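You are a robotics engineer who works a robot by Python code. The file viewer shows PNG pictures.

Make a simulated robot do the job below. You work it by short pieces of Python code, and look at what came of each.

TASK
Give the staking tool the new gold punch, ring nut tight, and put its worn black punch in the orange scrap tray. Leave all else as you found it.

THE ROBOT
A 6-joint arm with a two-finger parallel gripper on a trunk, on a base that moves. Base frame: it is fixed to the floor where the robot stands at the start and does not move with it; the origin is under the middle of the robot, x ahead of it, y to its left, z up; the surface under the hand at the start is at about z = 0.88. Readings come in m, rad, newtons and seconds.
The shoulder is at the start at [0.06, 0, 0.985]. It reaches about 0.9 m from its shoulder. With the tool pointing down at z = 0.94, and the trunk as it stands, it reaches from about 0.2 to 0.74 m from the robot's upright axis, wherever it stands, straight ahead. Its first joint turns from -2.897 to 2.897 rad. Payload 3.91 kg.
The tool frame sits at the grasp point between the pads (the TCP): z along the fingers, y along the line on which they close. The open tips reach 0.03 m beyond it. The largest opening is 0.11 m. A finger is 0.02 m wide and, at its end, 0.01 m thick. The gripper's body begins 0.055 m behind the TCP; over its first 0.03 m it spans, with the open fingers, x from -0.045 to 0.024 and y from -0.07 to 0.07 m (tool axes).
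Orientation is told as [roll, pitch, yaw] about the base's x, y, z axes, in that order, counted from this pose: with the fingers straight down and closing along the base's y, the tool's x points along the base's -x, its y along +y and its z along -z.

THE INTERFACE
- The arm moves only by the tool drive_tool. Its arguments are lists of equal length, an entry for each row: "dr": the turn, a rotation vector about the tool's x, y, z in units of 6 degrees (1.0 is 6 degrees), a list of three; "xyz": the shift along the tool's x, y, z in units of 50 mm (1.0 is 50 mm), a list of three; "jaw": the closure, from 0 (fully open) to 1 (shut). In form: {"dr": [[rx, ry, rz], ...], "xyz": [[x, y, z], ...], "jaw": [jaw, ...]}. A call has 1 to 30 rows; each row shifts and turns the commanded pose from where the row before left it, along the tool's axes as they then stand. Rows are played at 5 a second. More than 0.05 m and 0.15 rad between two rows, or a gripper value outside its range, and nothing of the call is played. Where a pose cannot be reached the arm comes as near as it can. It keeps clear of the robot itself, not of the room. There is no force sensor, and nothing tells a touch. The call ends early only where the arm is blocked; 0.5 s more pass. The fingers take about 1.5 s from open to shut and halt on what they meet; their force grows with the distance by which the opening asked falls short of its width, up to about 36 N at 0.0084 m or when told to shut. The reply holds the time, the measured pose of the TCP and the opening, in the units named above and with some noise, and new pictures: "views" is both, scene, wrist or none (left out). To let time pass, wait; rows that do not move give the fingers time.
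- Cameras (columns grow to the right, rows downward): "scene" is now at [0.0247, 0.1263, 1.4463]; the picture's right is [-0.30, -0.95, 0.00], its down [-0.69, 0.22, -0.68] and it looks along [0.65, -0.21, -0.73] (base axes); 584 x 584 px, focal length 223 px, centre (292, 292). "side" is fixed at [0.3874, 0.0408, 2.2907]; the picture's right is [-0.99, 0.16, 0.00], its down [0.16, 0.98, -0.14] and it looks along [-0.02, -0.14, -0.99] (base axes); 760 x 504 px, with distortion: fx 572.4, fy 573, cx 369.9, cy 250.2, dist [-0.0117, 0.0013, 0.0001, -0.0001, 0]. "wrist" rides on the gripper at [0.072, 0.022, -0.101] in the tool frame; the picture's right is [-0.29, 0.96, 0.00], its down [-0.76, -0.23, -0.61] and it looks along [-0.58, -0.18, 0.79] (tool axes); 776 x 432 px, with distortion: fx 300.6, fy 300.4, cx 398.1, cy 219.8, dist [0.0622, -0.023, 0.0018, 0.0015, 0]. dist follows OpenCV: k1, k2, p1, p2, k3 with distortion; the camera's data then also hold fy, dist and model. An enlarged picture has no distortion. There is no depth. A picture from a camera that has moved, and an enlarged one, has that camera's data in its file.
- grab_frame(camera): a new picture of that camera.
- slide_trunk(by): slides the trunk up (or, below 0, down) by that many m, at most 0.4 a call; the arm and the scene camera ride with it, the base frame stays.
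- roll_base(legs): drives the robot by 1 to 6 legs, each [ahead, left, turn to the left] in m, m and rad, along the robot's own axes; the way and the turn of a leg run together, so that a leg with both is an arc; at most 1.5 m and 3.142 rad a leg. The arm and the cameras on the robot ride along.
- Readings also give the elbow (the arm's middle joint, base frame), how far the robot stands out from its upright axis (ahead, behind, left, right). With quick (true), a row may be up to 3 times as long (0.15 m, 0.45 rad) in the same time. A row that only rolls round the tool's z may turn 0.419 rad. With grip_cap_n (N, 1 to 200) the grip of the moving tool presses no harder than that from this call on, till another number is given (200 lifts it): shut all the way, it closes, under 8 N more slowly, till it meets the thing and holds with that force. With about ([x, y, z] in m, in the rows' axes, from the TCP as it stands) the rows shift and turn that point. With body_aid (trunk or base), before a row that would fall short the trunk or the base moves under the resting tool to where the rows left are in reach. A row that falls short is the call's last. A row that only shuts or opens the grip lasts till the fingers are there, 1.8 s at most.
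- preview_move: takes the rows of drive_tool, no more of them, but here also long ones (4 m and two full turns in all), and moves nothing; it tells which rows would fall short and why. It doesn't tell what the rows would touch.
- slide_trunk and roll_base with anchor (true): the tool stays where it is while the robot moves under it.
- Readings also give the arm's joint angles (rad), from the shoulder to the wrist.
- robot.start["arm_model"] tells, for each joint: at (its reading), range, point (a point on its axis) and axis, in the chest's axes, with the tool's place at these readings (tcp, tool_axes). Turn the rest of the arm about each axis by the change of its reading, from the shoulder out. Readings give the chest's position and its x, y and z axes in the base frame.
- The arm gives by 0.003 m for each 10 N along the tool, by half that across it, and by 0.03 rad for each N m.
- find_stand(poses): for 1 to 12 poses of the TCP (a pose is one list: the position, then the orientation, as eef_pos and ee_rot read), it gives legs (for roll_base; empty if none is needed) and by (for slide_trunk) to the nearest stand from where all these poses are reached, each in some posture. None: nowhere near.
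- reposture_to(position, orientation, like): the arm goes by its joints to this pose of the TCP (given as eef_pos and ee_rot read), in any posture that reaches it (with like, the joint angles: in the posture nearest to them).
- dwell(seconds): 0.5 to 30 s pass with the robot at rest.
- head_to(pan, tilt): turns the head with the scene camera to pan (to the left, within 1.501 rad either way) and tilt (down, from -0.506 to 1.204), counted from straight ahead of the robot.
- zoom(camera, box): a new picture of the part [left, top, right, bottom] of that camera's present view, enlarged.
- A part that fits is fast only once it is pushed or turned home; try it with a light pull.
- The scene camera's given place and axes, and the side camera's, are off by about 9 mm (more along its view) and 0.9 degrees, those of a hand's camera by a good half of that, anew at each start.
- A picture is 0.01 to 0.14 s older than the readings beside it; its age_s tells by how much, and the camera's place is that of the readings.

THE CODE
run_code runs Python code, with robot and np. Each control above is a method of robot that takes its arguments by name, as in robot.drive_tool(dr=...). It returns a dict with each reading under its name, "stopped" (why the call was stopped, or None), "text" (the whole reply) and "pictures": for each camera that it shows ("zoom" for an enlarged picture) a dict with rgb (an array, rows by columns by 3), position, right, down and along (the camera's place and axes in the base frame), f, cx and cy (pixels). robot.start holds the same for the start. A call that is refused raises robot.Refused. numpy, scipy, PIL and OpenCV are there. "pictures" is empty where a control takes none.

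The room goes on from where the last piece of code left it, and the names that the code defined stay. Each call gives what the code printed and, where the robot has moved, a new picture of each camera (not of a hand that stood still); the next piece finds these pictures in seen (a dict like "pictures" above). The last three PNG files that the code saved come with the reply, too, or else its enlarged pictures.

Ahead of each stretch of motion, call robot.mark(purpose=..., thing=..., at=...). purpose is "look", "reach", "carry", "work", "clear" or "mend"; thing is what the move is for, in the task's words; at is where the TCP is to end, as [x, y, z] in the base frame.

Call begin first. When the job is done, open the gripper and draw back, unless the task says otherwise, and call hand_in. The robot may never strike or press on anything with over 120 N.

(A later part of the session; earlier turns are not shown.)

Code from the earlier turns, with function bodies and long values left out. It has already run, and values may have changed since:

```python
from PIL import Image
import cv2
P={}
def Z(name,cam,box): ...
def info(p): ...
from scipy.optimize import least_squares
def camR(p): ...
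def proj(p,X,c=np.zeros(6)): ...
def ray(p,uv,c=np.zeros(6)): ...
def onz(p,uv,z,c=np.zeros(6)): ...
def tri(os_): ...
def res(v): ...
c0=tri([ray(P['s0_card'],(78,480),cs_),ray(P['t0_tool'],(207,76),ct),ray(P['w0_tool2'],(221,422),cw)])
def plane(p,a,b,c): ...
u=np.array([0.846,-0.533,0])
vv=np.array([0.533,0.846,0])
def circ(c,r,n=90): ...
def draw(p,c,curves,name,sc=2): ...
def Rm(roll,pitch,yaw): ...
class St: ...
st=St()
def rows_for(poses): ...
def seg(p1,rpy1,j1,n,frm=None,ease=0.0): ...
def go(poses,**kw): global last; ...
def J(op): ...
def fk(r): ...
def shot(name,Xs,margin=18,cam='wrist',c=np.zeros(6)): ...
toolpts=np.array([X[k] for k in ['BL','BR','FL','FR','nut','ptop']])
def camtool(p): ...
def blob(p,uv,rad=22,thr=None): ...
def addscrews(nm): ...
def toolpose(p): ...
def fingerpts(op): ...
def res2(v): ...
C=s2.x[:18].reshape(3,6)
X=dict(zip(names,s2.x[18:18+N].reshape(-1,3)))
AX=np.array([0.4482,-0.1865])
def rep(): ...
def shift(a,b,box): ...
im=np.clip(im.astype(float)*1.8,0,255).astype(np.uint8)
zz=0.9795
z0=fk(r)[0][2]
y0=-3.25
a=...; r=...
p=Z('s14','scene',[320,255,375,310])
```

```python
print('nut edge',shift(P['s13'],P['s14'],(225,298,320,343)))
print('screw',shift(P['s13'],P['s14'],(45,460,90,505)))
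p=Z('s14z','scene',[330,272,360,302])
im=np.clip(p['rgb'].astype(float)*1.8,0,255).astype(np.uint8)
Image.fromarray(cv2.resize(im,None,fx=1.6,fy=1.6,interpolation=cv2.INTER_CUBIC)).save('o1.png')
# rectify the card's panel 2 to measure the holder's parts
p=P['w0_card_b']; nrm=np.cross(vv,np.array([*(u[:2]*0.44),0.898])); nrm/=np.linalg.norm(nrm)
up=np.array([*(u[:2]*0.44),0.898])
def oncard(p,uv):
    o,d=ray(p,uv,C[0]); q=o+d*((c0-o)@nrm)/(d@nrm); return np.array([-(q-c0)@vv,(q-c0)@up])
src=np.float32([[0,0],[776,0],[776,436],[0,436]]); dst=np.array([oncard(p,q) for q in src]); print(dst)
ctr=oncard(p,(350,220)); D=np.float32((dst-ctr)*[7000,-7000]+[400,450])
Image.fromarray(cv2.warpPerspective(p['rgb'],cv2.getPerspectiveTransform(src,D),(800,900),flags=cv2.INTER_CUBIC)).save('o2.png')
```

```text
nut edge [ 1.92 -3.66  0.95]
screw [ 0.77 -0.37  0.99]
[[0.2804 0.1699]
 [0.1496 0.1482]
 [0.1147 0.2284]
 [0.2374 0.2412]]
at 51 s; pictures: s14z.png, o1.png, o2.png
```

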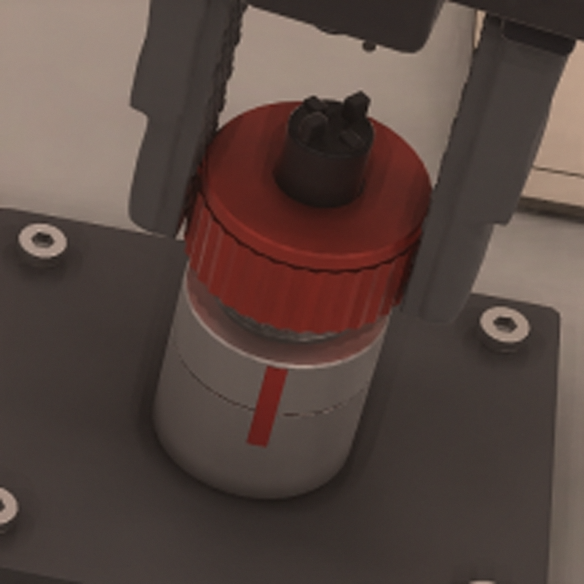

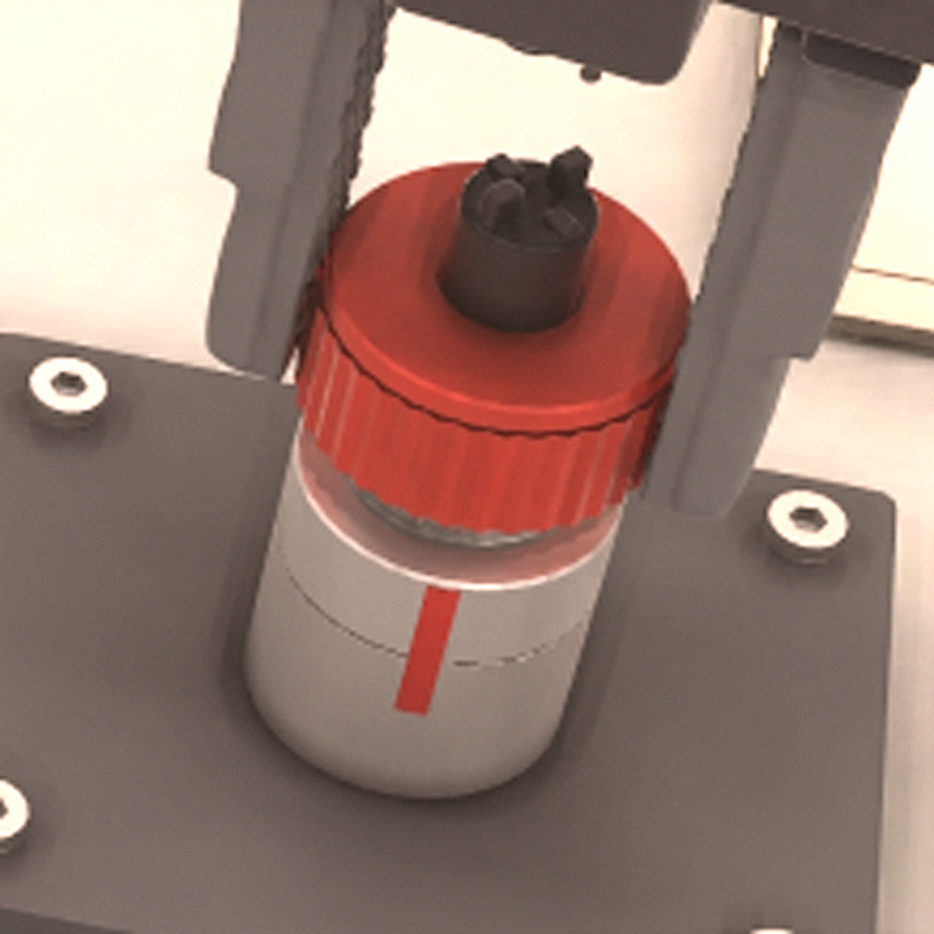

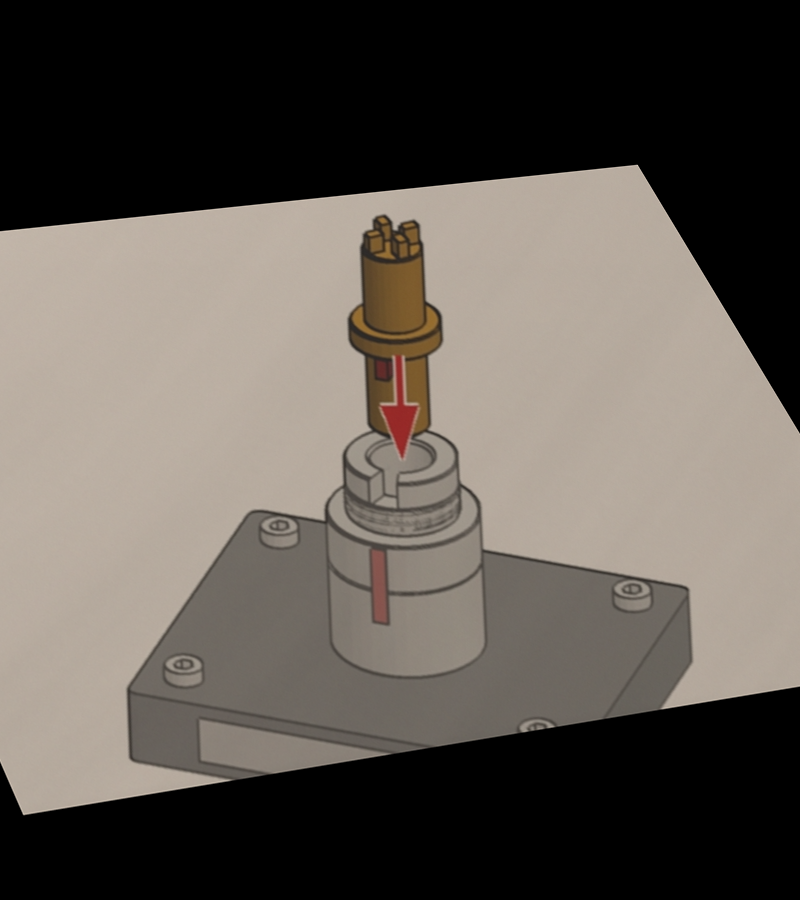

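```python
def regrip(zz,yaw,zrel=None,n=14):
    a=[(np.array([*AX,zz+0.0025 if zrel is None else zrel]),st.rpy.copy(),J(0.046)),(np.array([*AX,zz]),st.rpy.copy(),J(0.052)),(np.array([*AX,zz]),st.rpy.copy(),J(0.057))]
    a+=seg([*AX,zz],[0,0,yaw],J(0.057),n,frm=a[-1])
    a+=[(a[-1][0],a[-1][1],1.0)]
    return go(a)
r=regrip(0.981,-3.25); rep(); z0=fk(r)[0][2]; print(z0)
y0=-3.25
for i in range(1,5):
    y=y0+i*1.4075
    a=seg([*AX,0.9885],[0,0,y],1.0,10) if i==1 else seg(st.p,[0,0,y],1.0,4)
    r=go(a)
    g=robot.grab_frame(camera='wrist')['pictures']['wrist']; tp,_=toolpose(g); print('  z cam',tp[2],'fk',fk(r)[0][2],'cmd',st.p[2])
    if fk(r)[0][2]>0.9858: break
p=Z('w15','wrist',[290,130,530,300]); p['read']=last
p=Z('s15','scene',[320,255,375,310])
```

```text
t 56.5 pos [0.4479, -0.1844, 0.981] rot [0.001, -0.003, 3.03] open 0.0428 | err mm [-0.3  2.1  0. ] rot err [-0.001  0.003 -0.003] stopped None
  q [0.445, 0.426, 0.0, 1.491, 0.0, 1.227, 2.808] chest [0.0015, -0.0008, 0.9852]
  cam-tool [ 0.4484 -0.1864  0.9808] err mm [ 0.2  0.1 -0.2] fk err mm [ 2.2 -0.5  0.9] fk rot err [ 0.0013  0.0027 -0.003 ]
0.9817394608187796
t 58.9 pos [0.4477, -0.1839, 0.9815] rot [-0.004, -0.001, -1.841] open 0.0428 | err mm [-0.5  2.6 -7. ] rot err [0.    0.004 0.001] stopped None
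  q [0.445, 0.422, 0.0, 1.494, -0.002, 1.229, 1.398] chest [0.0023, -0.0009, 0.985]
  z cam 0.9816277233334307 fk 0.9819624309534517 cmd 0.9885
t 60.1 pos [0.4472, -0.1837, 0.9823] rot [-0.005, 0.006, -0.434] open 0.0428 | err mm [-1.   2.8 -6.2] rot err [-0.002  0.008  0.001] stopped None
  q [0.445, 0.422, 0.0, 1.491, -0.003, 1.232, -0.009] chest [0.0019, -0.001, 0.9851]
  z cam 0.9831351726664145 fk 0.98314063115793 cmd 0.9885
t 61.9 pos [0.4458, -0.1851, 0.9888] rot [-0.002, 0.001, 0.976] open 0.0428 | err mm [-2.4  1.4  0.3] rot err [-0.002 -0.001  0.004] stopped None
  q [0.447, 0.414, 0.0, 1.484, -0.002, 1.244, -1.421] chest [0.0014, -0.0008, 0.9851]
  z cam 0.9873492504016521 fk 0.9889915669502137 cmd 0.9885
at 62 s; pictures: scene, wrist, side, w15.png, s15.png
```

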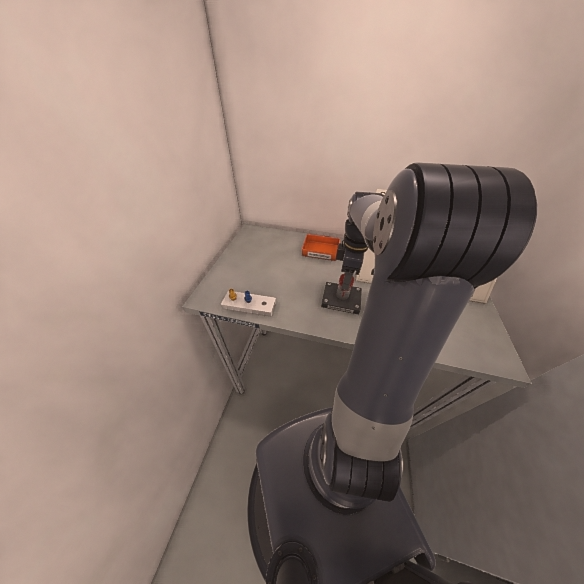

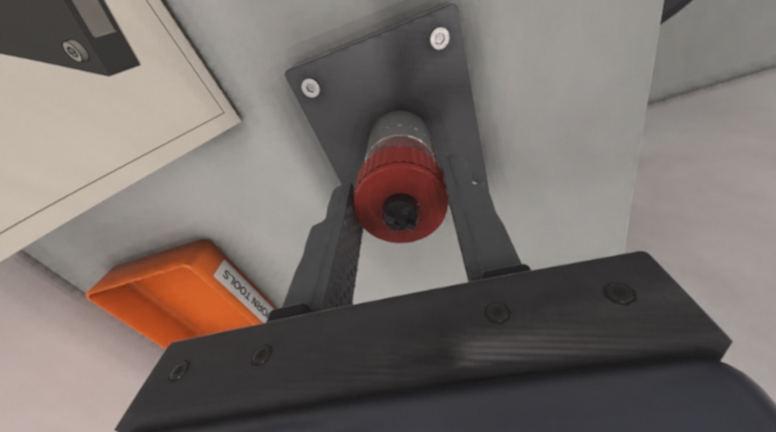

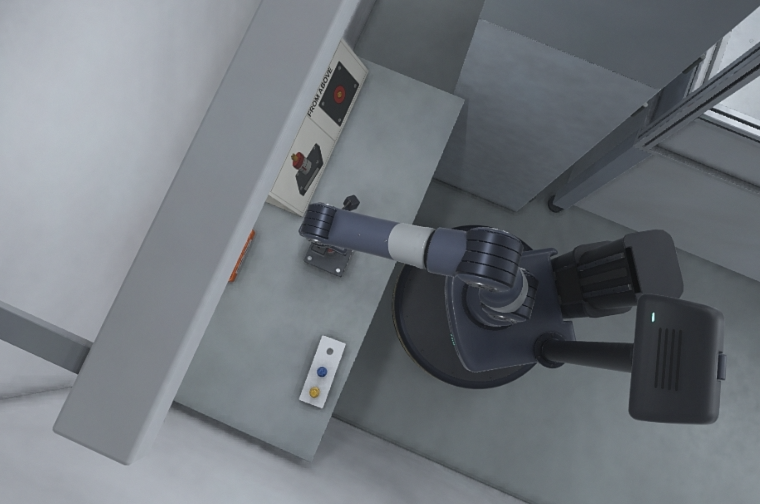

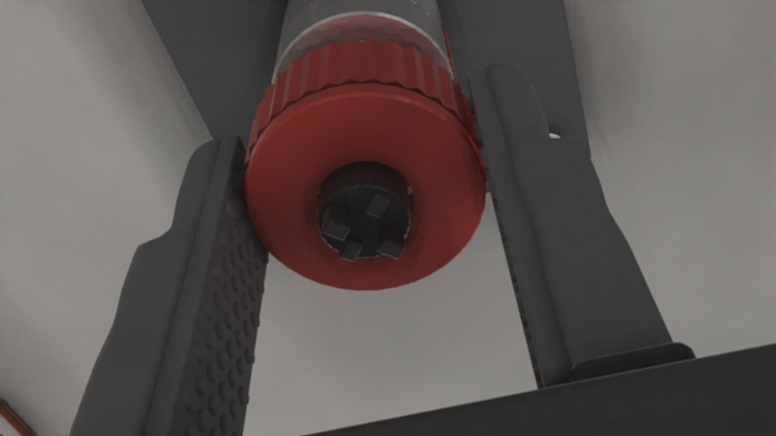

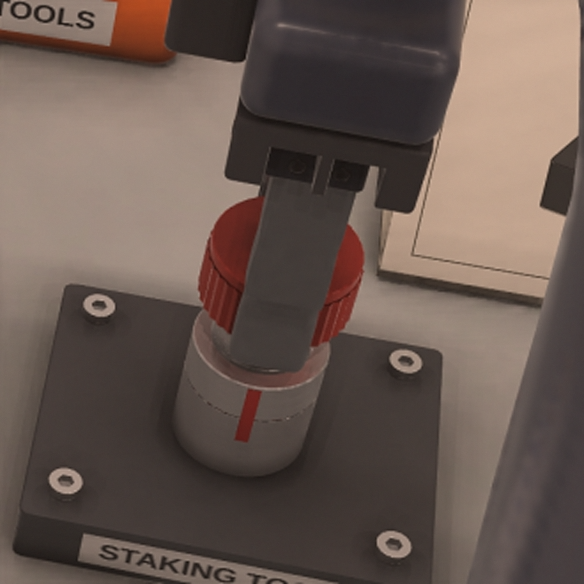

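```python
cw,cs_,ct=C
c0=tri([ray(P['s0_card'],(78,480),cs_),ray(P['t0_tool'],(207,76),ct),ray(P['w0_tool2'],(221,422),cw)]); print('card FL',c0)
print('plate bottom',tri([ray(P['s0_tool'],(430,480),cs_),ray(P['w0_tool2'],(228,23),cw)]), tri([ray(P['s0_tool'],(63,409),cs_),ray(P['w0_tool2'],(595,122),cw)]))
from scipy.interpolate import PchipInterpolator
def path(wps,frm=None):
    """wps: list of (row index, pos, rpy, jaw); smooth monotone interpolation"""
    p0,r0,j0=frm if frm else (st.p,st.rpy,st.jaw)
    T=[0]+[w[0] for w in wps]; V=np.array([np.r_[p0,r0,j0]]+[np.r_[w[1],w[2],w[3]] for w in wps])
    f=PchipInterpolator(T,V,axis=0)
    return [(v[:3],v[3:6],float(np.clip(v[6],0,1))) for v in f(np.arange(1,T[-1]+1))]
NP=np.array([0.512,-0.085])
robot.mark(purpose='carry',thing='ring nut',at=[*NP,0.913])
a=path([(3,[*AX,1.012],[0,0,0.9725],1),(5,[*AX,1.036],[0,0,0.95],1),(8,[0.485,-0.128,1.04],[0,0,0.62],1),(11,[0.511,-0.087,0.985],[0,0,0.33],1),(14,[*NP,0.928],[0,0,0.3],1),(16,[*NP,0.918],[0,0,0.3],1)])
r=go(a); rep()
p=shot('s16',np.array([[*NP,0.88],[*NP,0.93]]),margin=18,cam='scene')
p=Z('s16t','scene',[325,265,365,305])
p=Z('s16c','scene',[350,150,520,320])
```

```text
card FL [ 0.5102 -0.2745  0.8815]
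plate bottom [ 0.3747 -0.2107  0.8801] [ 0.4376 -0.1106  0.8789]
t 65.4 pos [0.5112, -0.0828, 0.919] rot [0.0, 0.0, 0.301] open 0.0428 | err mm [-0.8  2.2  1. ] rot err [0.    0.    0.001] stopped None
  q [0.183, 0.576, 0.0, 1.477, 0.0, 1.087, -0.483] chest [0.0017, -0.0006, 0.9851]
  cam-tool [ 0.5113 -0.0838  0.9184] err mm [-0.7  1.2  0.4] fk err mm [ 1.3 -0.6  1.3] fk rot err [-0.0003 -0.0008 -0.    ]
at 65 s; pictures: scene, wrist, side, s16.png, s16t.png, s16c.png
```

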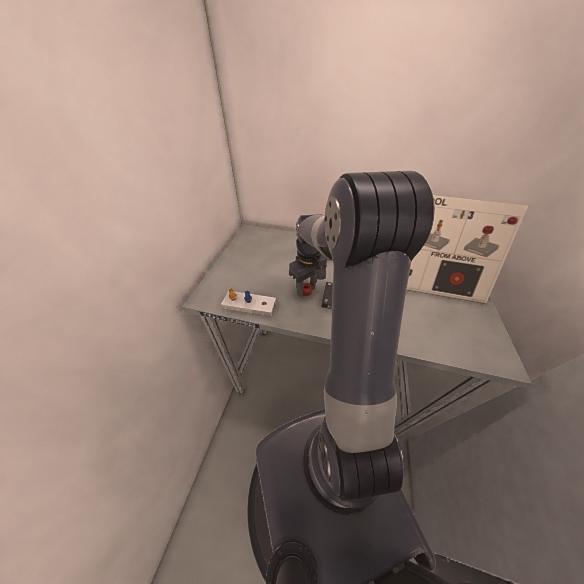

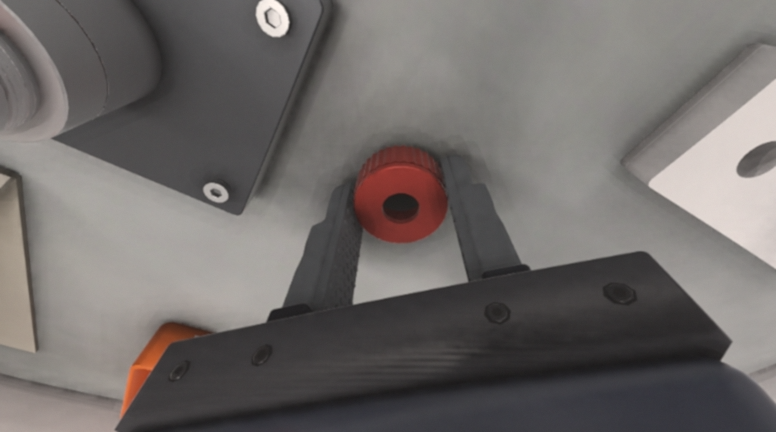

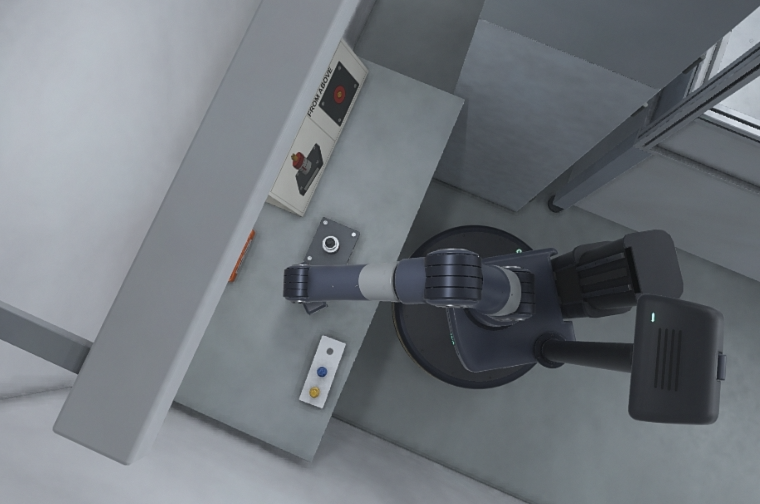

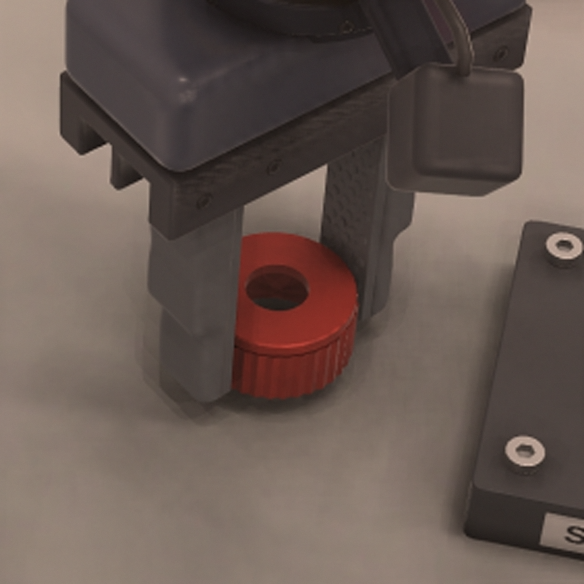

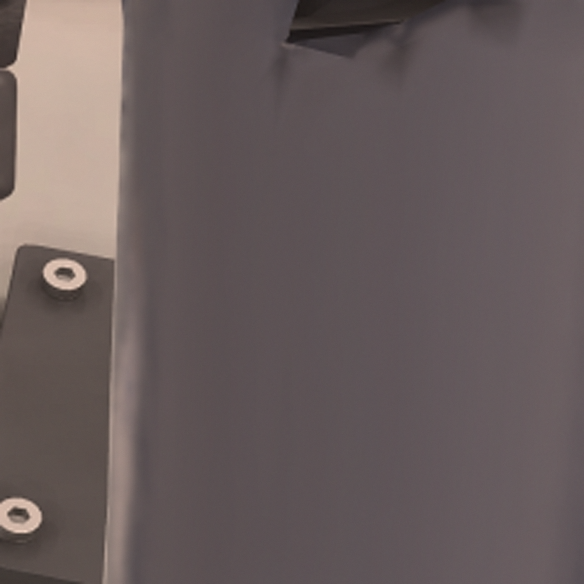

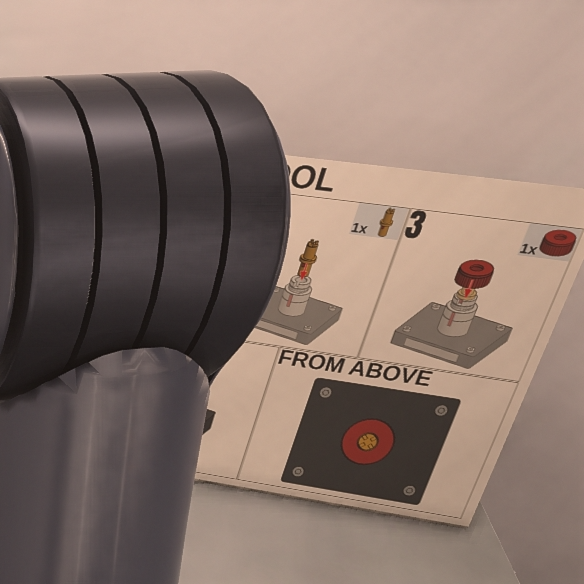

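```python
r=go(seg([*NP,0.9112],st.rpy,1.0,2)); rep(); print(fk(r)[0])
p=Z('w17','wrist',[290,130,530,300]); p['read']=last
robot.mark(purpose='clear',thing='ring nut',at=[*NP,0.96])
r=go([(st.p,st.rpy,J(0.060))]); rep()
p=Z('w17b','wrist',[290,130,530,300]); p['read']=last
robot.mark(purpose='reach',thing='worn black punch',at=[*AX,0.995])
a=path([(2,[*NP,0.955],[0,0,0.3],J(0.06)),(5,[0.502,-0.10,1.032],[0,0,0.1],J(0.052)),(8,[0.455,-0.176,1.036],[0,0,-0.25],J(0.04)),(10,[*AX,1.022],[0,0,-0.3],J(0.038))])
r=go(a); rep()
p=shot('w18',toolpts)
p=Z('w18z','wrist',[350,110,450,210]); p['read']=last
p=Z('s18','scene',[325,268,365,308])
```

```text
t 66.1 pos [0.51, -0.0828, 0.9112] rot [0.0, 0.0, 0.301] open 0.0428 | err mm [-2.   2.2  0. ] rot err [0.    0.    0.001] stopped None
  q [0.183, 0.586, 0.0, 1.484, 0.0, 1.072, -0.485] chest [0.0017, -0.0006, 0.9851]
  cam-tool [ 0.5118 -0.0859  0.9116] err mm [-0.2 -0.9  0.4] fk err mm [ 1.  -0.5  1.6] fk rot err [0.0001 0.0012 0.002 ]
[ 0.5106 -0.0839  0.9126]
t 66.9 pos [0.5101, -0.0829, 0.9112] rot [0.0, 0.002, 0.301] open 0.0597 | err mm [-1.9  2.1  0. ] rot err [-0.001  0.002  0.001] stopped None
  q [0.183, 0.588, 0.0, 1.482, 0.0, 1.072, -0.485] chest [0.0017, -0.0006, 0.9851]
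  cam-tool [ 0.5119 -0.086   0.9115] err mm [-0.1 -1.   0.3] fk err mm [ 1.6 -0.7  1.2] fk rot err [0.0001 0.0012 0.002 ]
t 69.4 pos [0.4471, -0.186, 1.0233] rot [0.004, 0.003, -0.299] open 0.0387 | err mm [-1.1  0.5  1.3] rot err [0.005 0.002 0.001] stopped None
  q [0.449, 0.384, 0.0, 1.414, 0.002, 1.347, -0.15] chest [0.0014, -0.0007, 0.9851]
  cam-tool [ 0.4482 -0.1859  1.0233] err mm [-0.   0.6  1.3] fk err mm [ 1.5 -1.6  2.1] fk rot err [0.0034 0.0027 0.0006]
at 69 s; pictures: scene, wrist, side, w18.png, w18z.png, s18.png
```

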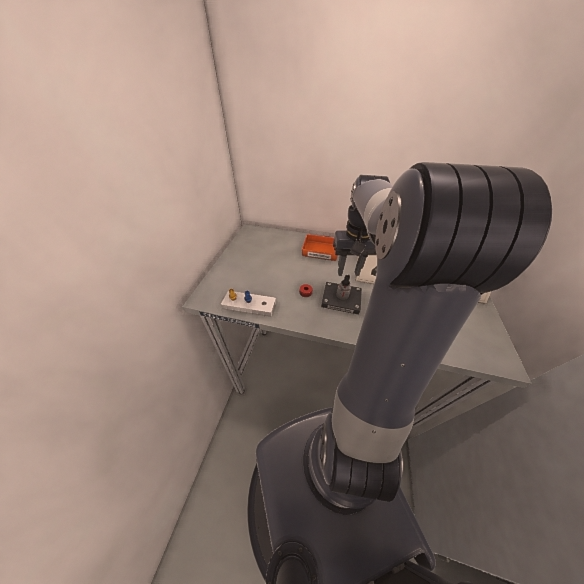

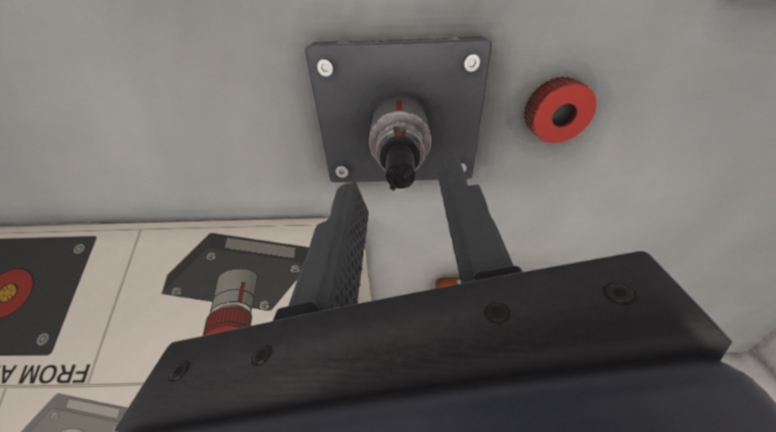

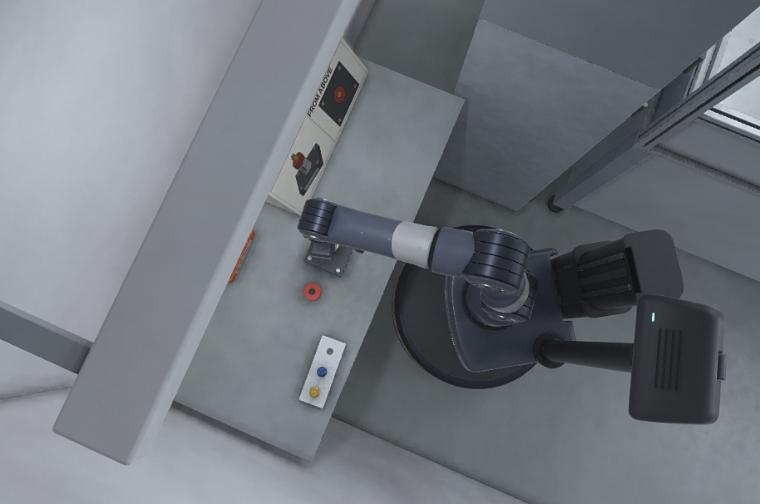

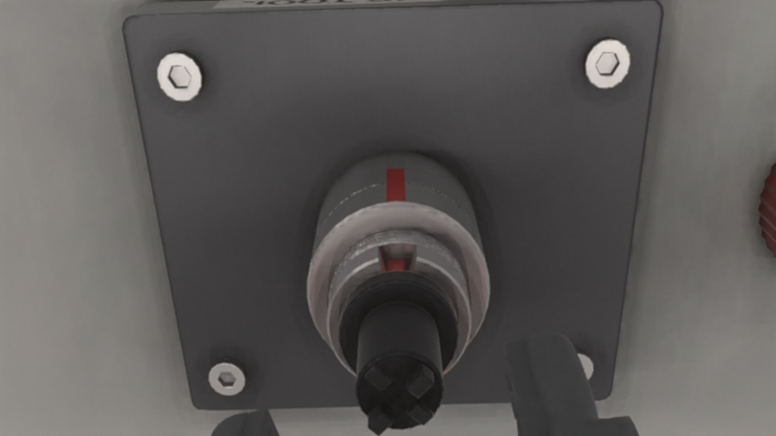

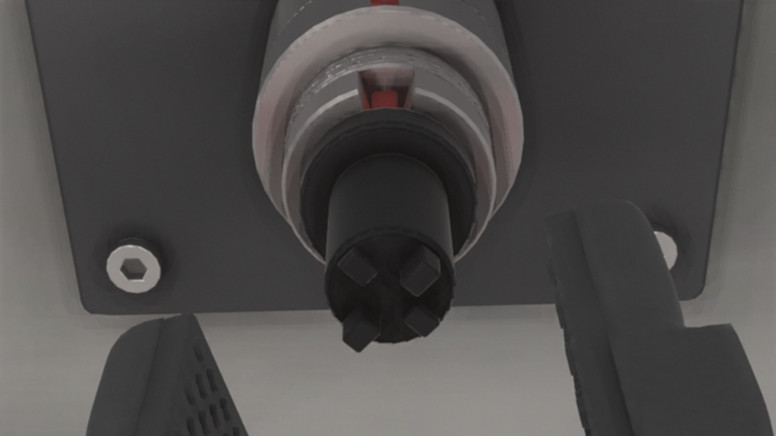

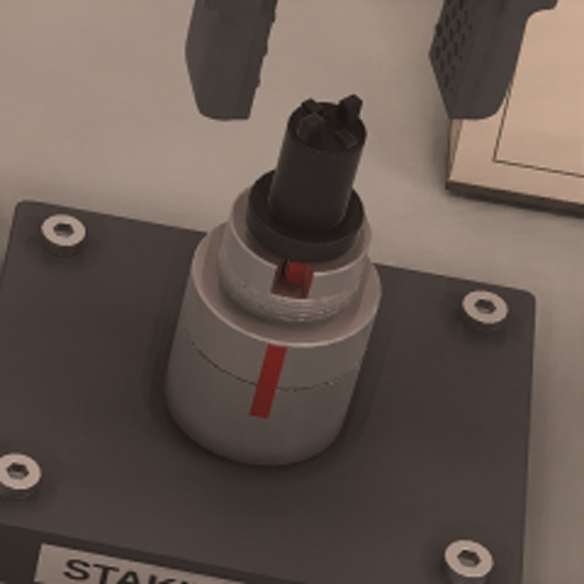

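```python
def refit(p,cam,pts=None):
    """shift the picture's camera so that the base screws fit; returns correction"""
    o=[]
    for k in ['BL','BR','FL','FR']:
        uv=proj(p,X[k],cam)[0]; h,w=p['rgb'].shape[:2]
        if not(22<uv[0]<w-22 and 22<uv[1]<h-22) or (pts and k not in pts): continue
        c,e=blob(p,uv,32); c,e=blob(p,c,int(e*.5+7)); o.append((k,c)); print('   ',k,np.round(c-uv,1),round(e,1))
    f=lambda d:np.r_[np.concatenate([(proj(p,X[k],cam+d)[0]-c)/0.5 for k,c in o]),d[:3]/.0007,d[3:]/.002]
    d=least_squares(f,np.zeros(6),x_scale=.001).x; print('  corr',d); return cam+d
c18=refit(P['w18'],cw,['FL','FR','BR']); cs18=refit(P['s18'],cs_)
A3=lambda z:[*AX,z]
cur=[circ(A3(0.9826),0.008),circ(A3(0.960),0.012),circ(A3(0.956),0.012),circ(A3(0.956),0.0145),circ(A3(0.941),0.020),circ(A3(0.96),0.008)]
draw(P['s18'],cs18,cur,'o1');draw(P['w18z'],c18,cur,'o2')
for uv in [(387,169),(405,169),(387,201),(405,201)]:
    o,d=ray(P['w18'],uv,c18); oo=o[:2]-AX; dd=d[:2]
    t=min(np.roots([dd@dd,2*oo@dd,oo@oo-0.0202**2])); q=o+t*d; print(q,np.degrees(np.arctan2(*(q[:2]-AX)[::-1])))
print('plate dir',np.degrees(np.arctan2(*((X['FL']+X['FR']-X['BL']-X['BR'])[:2][::-1]))))
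for uv in [(357,268),(420,272)]:
    q=onz(P['w18z'],uv,0.9865,c18); print(q,np.degrees(np.arctan2(*(q[:2]-AX)[::-1])))
```

```text
BR [ 3.1 -1.9] 33.7
    FL [ 4.4 -3.1] 45.4
    FR [ 3.5 -2.7] 45.0
  corr [-0.0006  0.0003  0.0003 -0.0006 -0.0012 -0.0001]
    BL [-0.3 -0.4] 35.9
    BR [-0.3 -0.4] 36.9
    FR [-0.3 -0.4] 41.0
  corr [ 0.      0.      0.     -0.0001  0.0001 -0.    ]
[ 0.4302 -0.1774  0.9147] 153.19073955955272
[ 0.4324 -0.174   0.915 ] 141.62546157051074
[ 0.4302 -0.1773  0.9376] 153.05540038628175
[ 0.4322 -0.1742  0.9379] 142.54254487094028
plate dir 147.90983704047085
[ 0.4417 -0.1869  0.9865] -176.4043064053358
[ 0.4462 -0.1811  0.9865] 110.5298215927665
at 69 s; pictures: o1.png, o2.png
```

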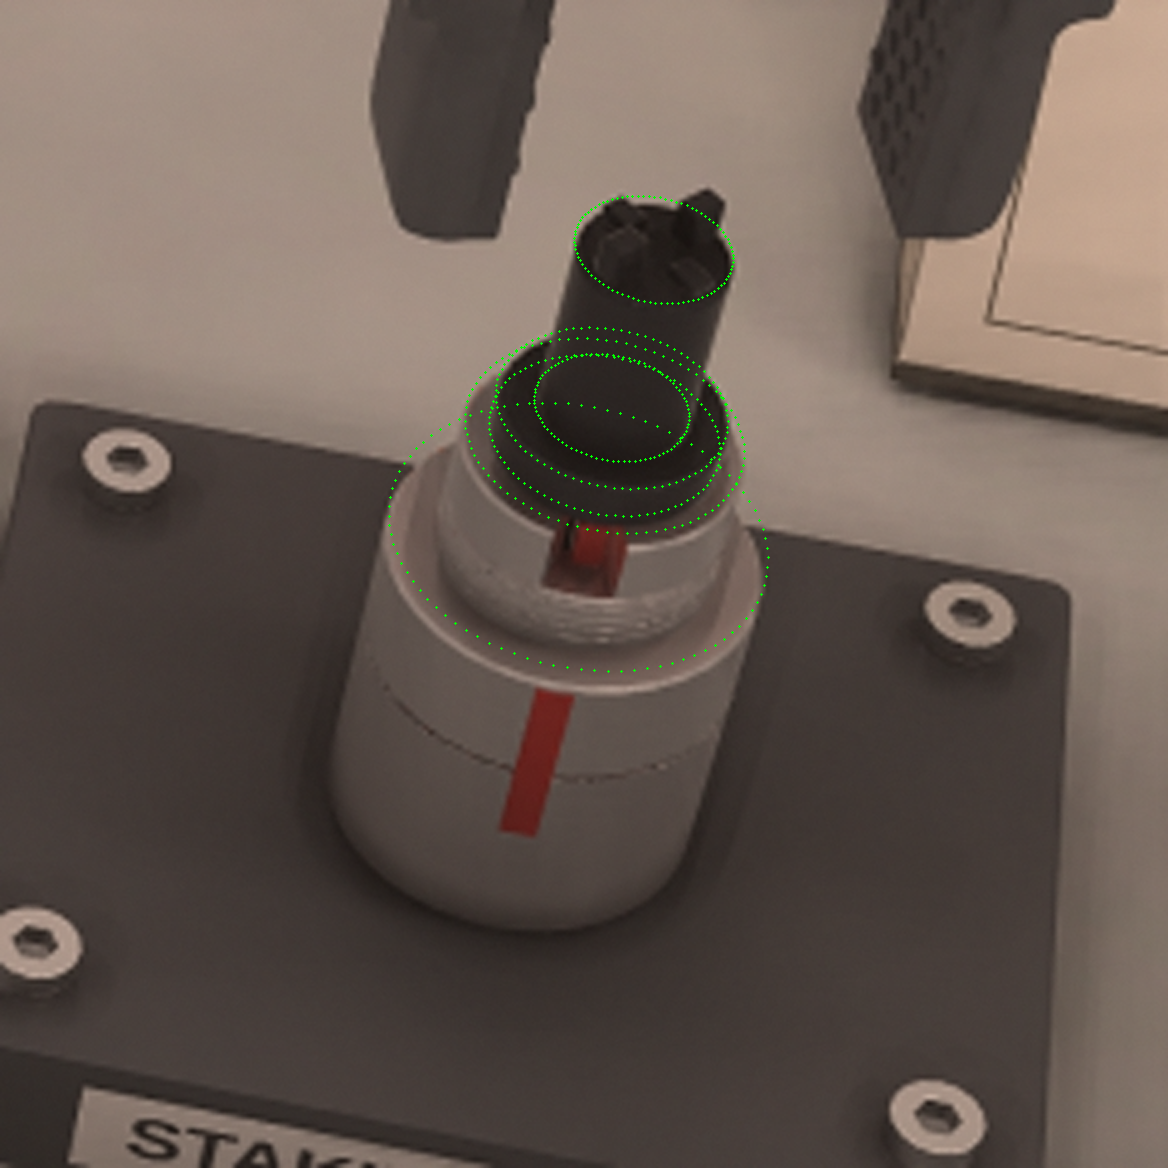

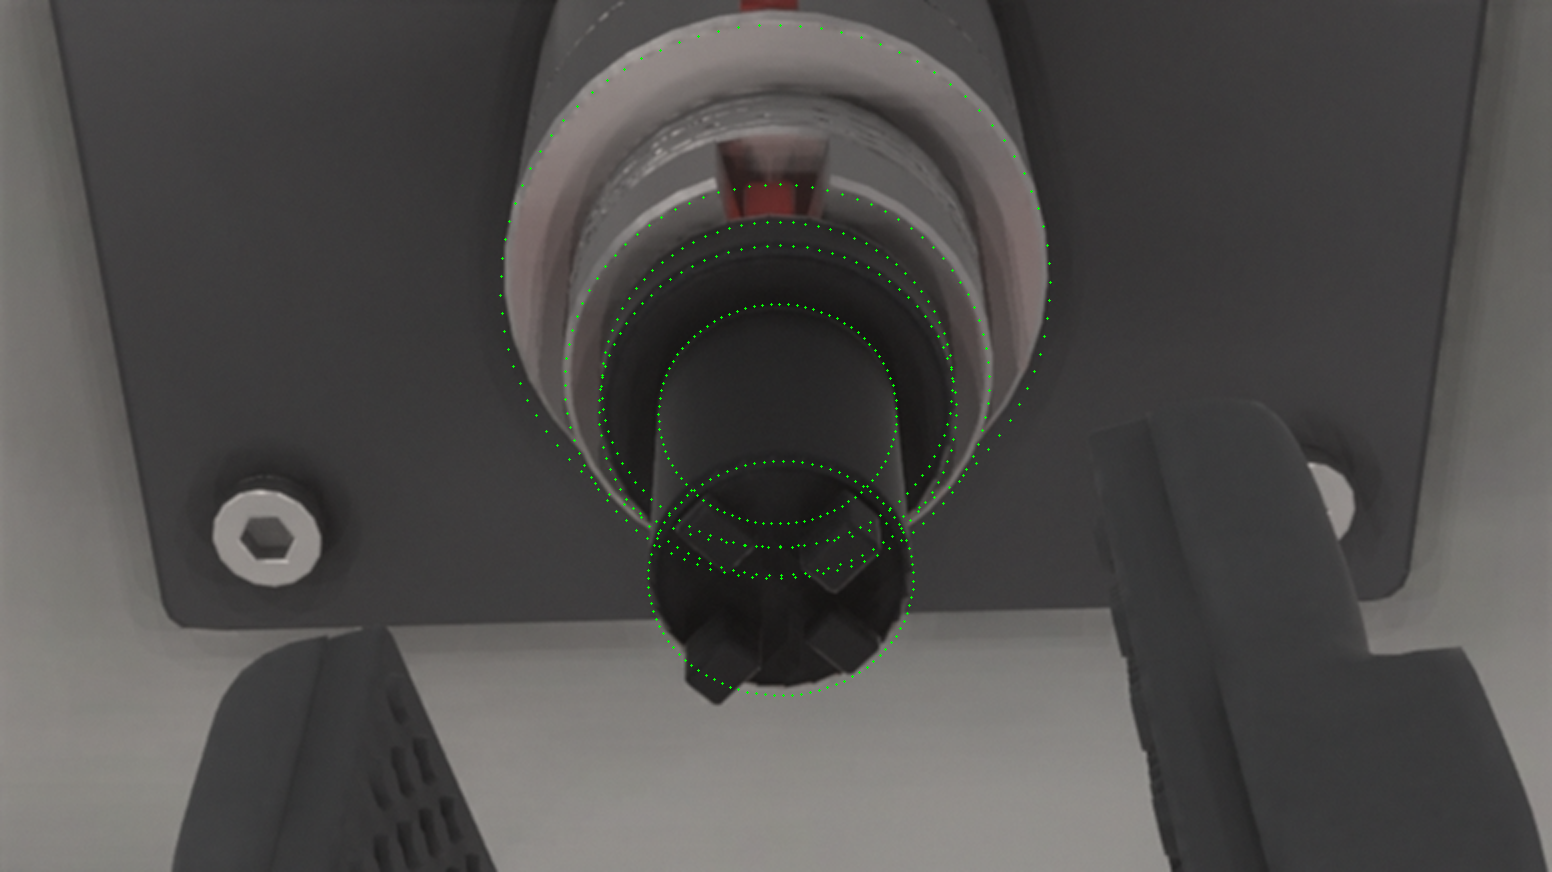

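```python
a=seg([*AX,0.993],[0,0,-0.3],J(0.030),4,ease=0.6)
a+=[(a[-1][0],a[-1][1],1.0)]
r=go(a); rep()
p=Z('w19','wrist',[340,130,470,260]); p['read']=last
p=Z('s19','scene',[325,268,365,308])
robot.mark(purpose='carry',thing='worn black punch',at=[0.70,-0.22,0.94])
r=go(seg([*AX,1.032],[0,0,-0.3],1.0,6,ease=0.5)); rep()
p=shot('w20',toolpts)
p=Z('w20z','wrist',[340,100,470,260]); p['read']=last
p=Z('s20','scene',[322,258,372,308])
```

```text
t 71.2 pos [0.4466, -0.1859, 0.9934] rot [0.003, 0.002, -0.297] open 0.0149 | err mm [-1.6  0.6  0.4] rot err [0.003 0.001 0.003] stopped None
  q [0.449, 0.41, 0.0, 1.471, 0.002, 1.262, -0.152] chest [0.0015, -0.0006, 0.9851]
  cam-tool [ 0.4469 -0.1862  0.9942] err mm [-1.3  0.3  1.2] fk err mm [ 1.3 -1.3  1.9] fk rot err [0.0024 0.001  0.0025]
t 72.9 pos [0.4466, -0.1863, 1.0323] rot [0.003, 0.002, -0.297] open 0.0148 | err mm [-1.6  0.2  0.3] rot err [0.003 0.001 0.003] stopped None
  q [0.449, 0.377, 0.0, 1.395, 0.002, 1.374, -0.15] chest [0.0014, -0.0008, 0.9851]
  cam-tool [ 0.4479 -0.1864  1.0342] err mm [-0.3  0.1  2.2] fk err mm [ 1.5 -1.7  1.1] fk rot err [0.004  0.0037 0.0006]
at 73 s; pictures: scene, wrist, side, w20.png, w20z.png, s20.png
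```

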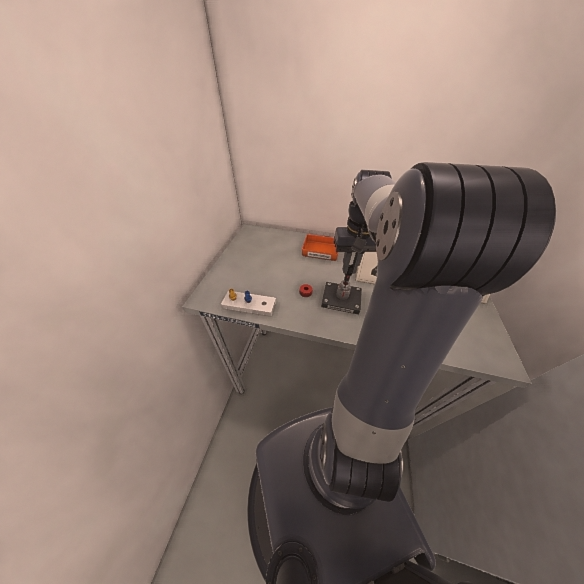

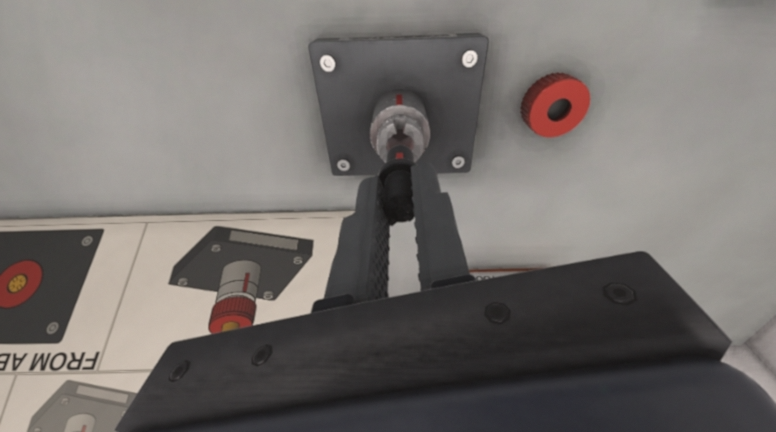

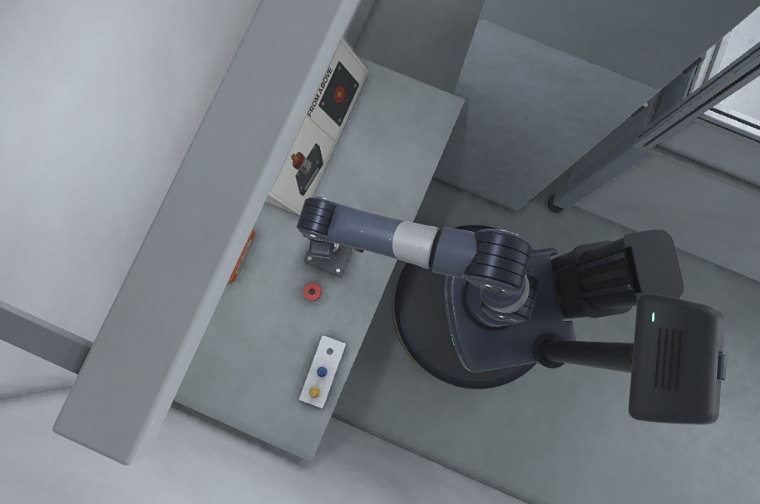

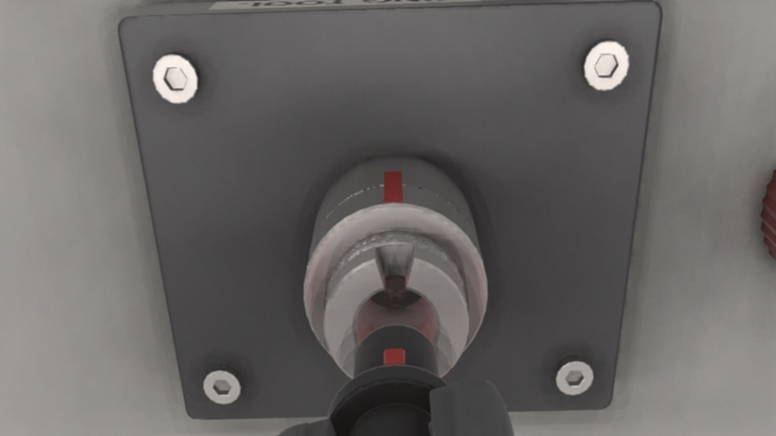

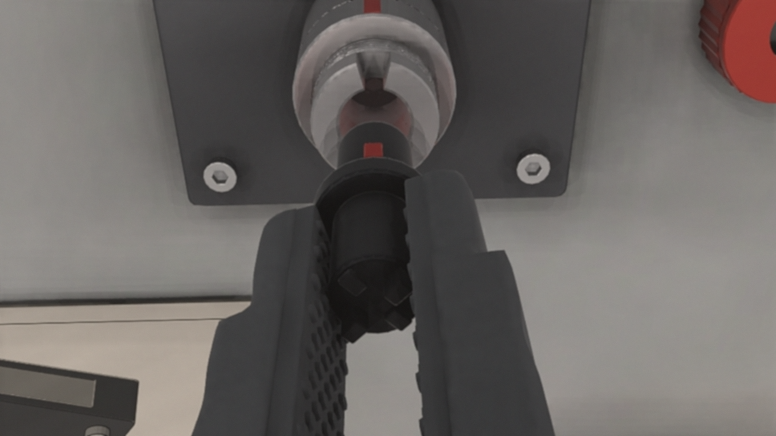

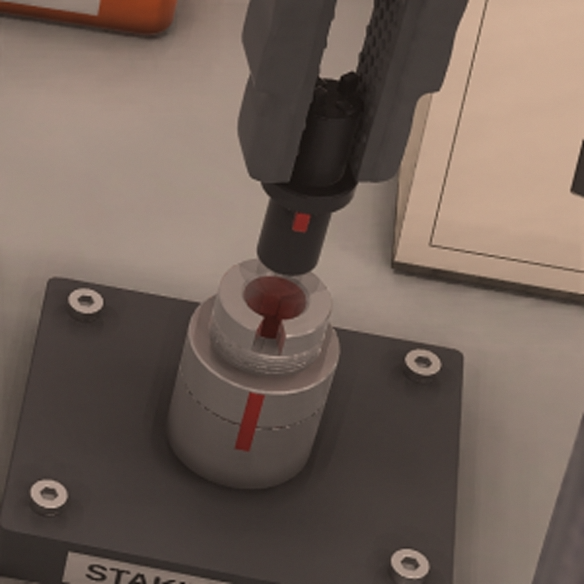

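```python
cs20=refit(P['s20'],cs_)
draw(P['s20'],cs20,[circ(A3(0.9715),0.008),circ(A3(0.999),0.012),circ(A3(0.955),0.009),circ(A3(0.955),0.0145)],'o1')
p=Z('s20tray','scene',[295,225,345,275])
def rect(c,a,b,z): 
    L=[]
    for s_ in np.linspace(-1,1,30):
        for sg in (-1,1): L+=[[*(c+u[:2]*a*s_+vv[:2]*b*sg),z],[*(c+u[:2]*a*sg+vv[:2]*b*s_),z]]
    return np.array(L)
pp=P['s0_tray']
for uv in [(118,348),(452,398)]: q=onz(pp,uv,0.880,cs_); print('bottom',q,q@u,q@vv)
for uv in [(120,280),(464,332),(166,141)]: q=onz(pp,uv,0.91,cs_); print('rim',q,q@u,q@vv)
TC=u[:2]*0.725+vv[:2]*0.19; print(TC)
draw(p,cs_,[rect(TC,0.05,0.07,0.91),rect(TC,0.05,0.07,0.88)],'o2')
```

```text
BL [ 0.1 -0.6] 28.5
    BR [-0.1 -0.5] 29.3
    FL [ 0.3 -0.1] 31.5
  corr [-0.0001 -0.0001 -0.     -0.0002  0.0001  0.0004]
bottom [ 0.7045 -0.1404  0.88  ] 0.6708286258082531 0.2567482267167931
bottom [ 0.6342 -0.2583  0.88  ] 0.6742319991878373 0.11952966631176438
rim [ 0.7099 -0.1417  0.91  ] 0.6761520983333327 0.258492793280647
rim [ 0.6379 -0.26    0.91  ] 0.6782522519906637 0.12000274365033824
rim [ 0.7991 -0.1952  0.91  ] 0.780068437733397 0.2607620441234602
[ 0.7146 -0.2257]
at 73 s; pictures: o1.png, s20tray.png, o2.png
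```

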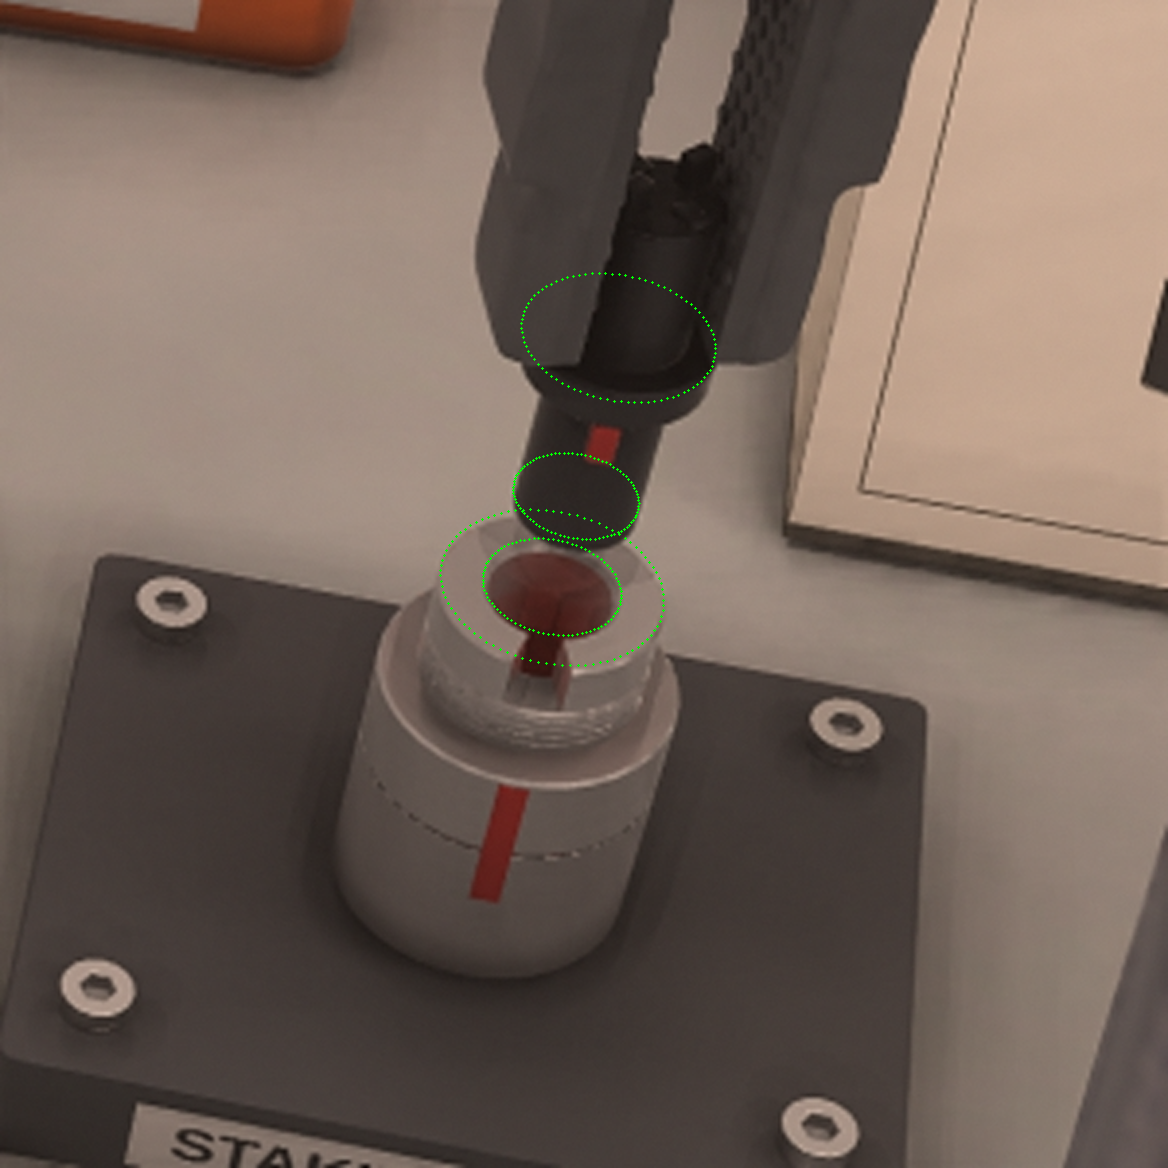

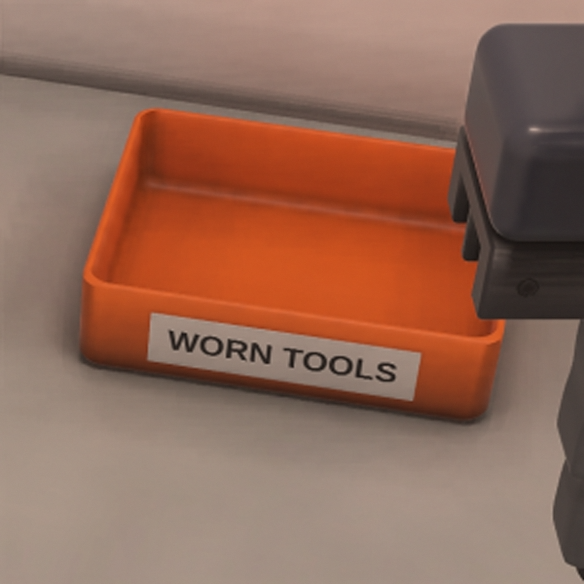

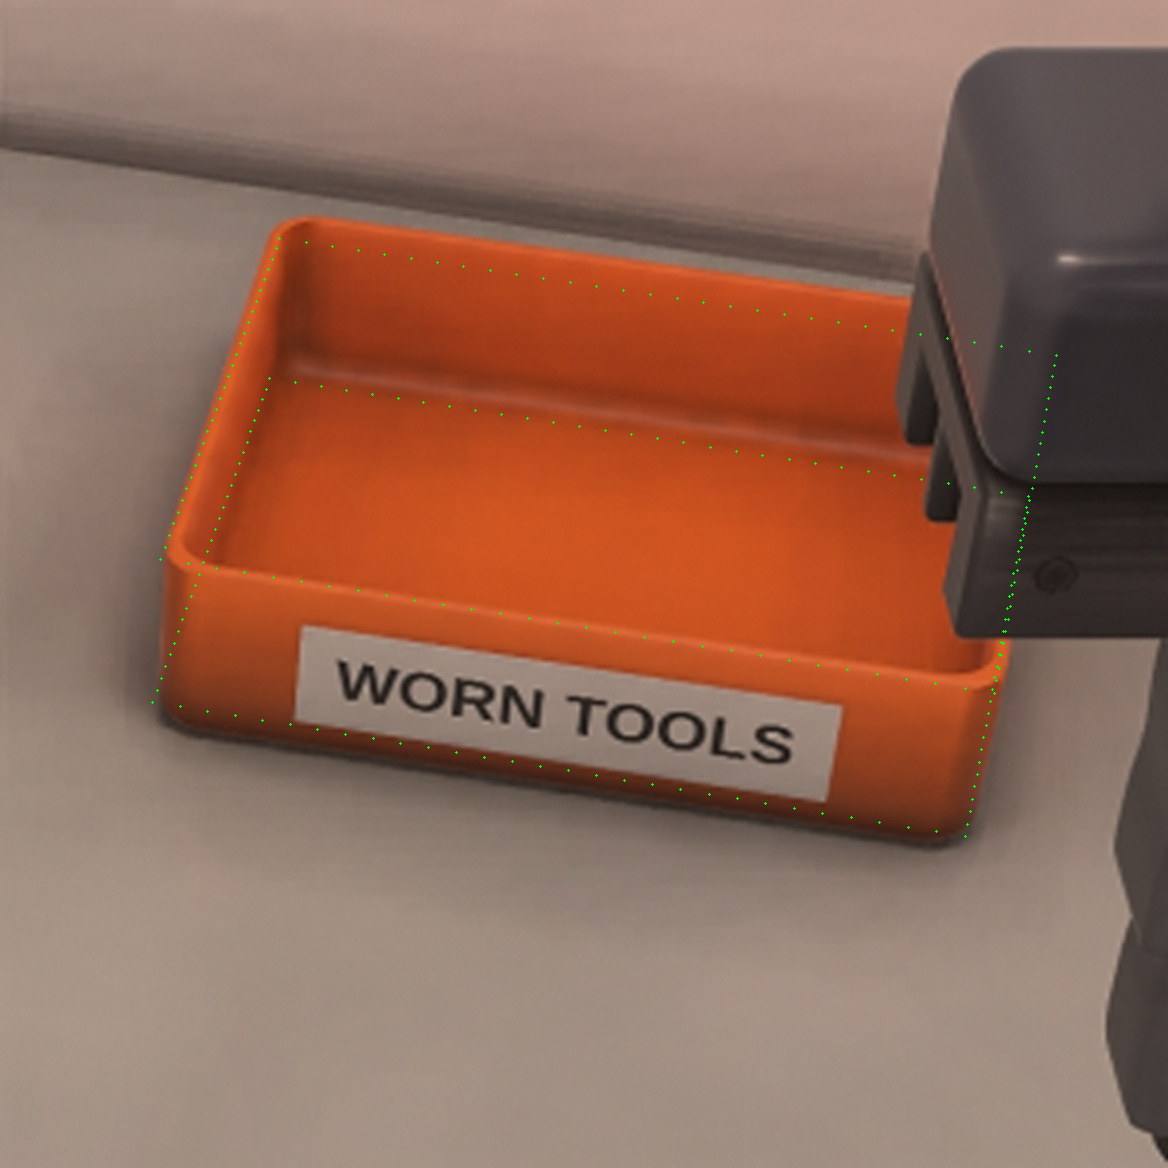

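```python
UV=lambda a,b,z: np.array([*(u[:2]*a+vv[:2]*b),z])
rp=[0,-0.62,-0.4]; dz=Rm(*rp)[:,2]
TP=UV(0.742,0.195,0.889)-0.0635*dz; print(TP)
a=path([(4,UV(0.555,0.135,1.042),[0,-0.2,-0.33],1),(8,UV(0.66,0.185,1.015),[0,-0.52,-0.39],1),(11,TP-0.012*dz+[0,0,0.008],rp,1),(13,TP+[0,0,0.003],rp,1)])
pv=robot.preview_move(**rows_for(a)); print(pv['text'])
if 'short' not in pv['text'].lower() or True:
    pass
```

```text
[ 0.6977 -0.2161  0.9407]
every row is in reach
at 73 s; pictures: scene, wrist, side
```

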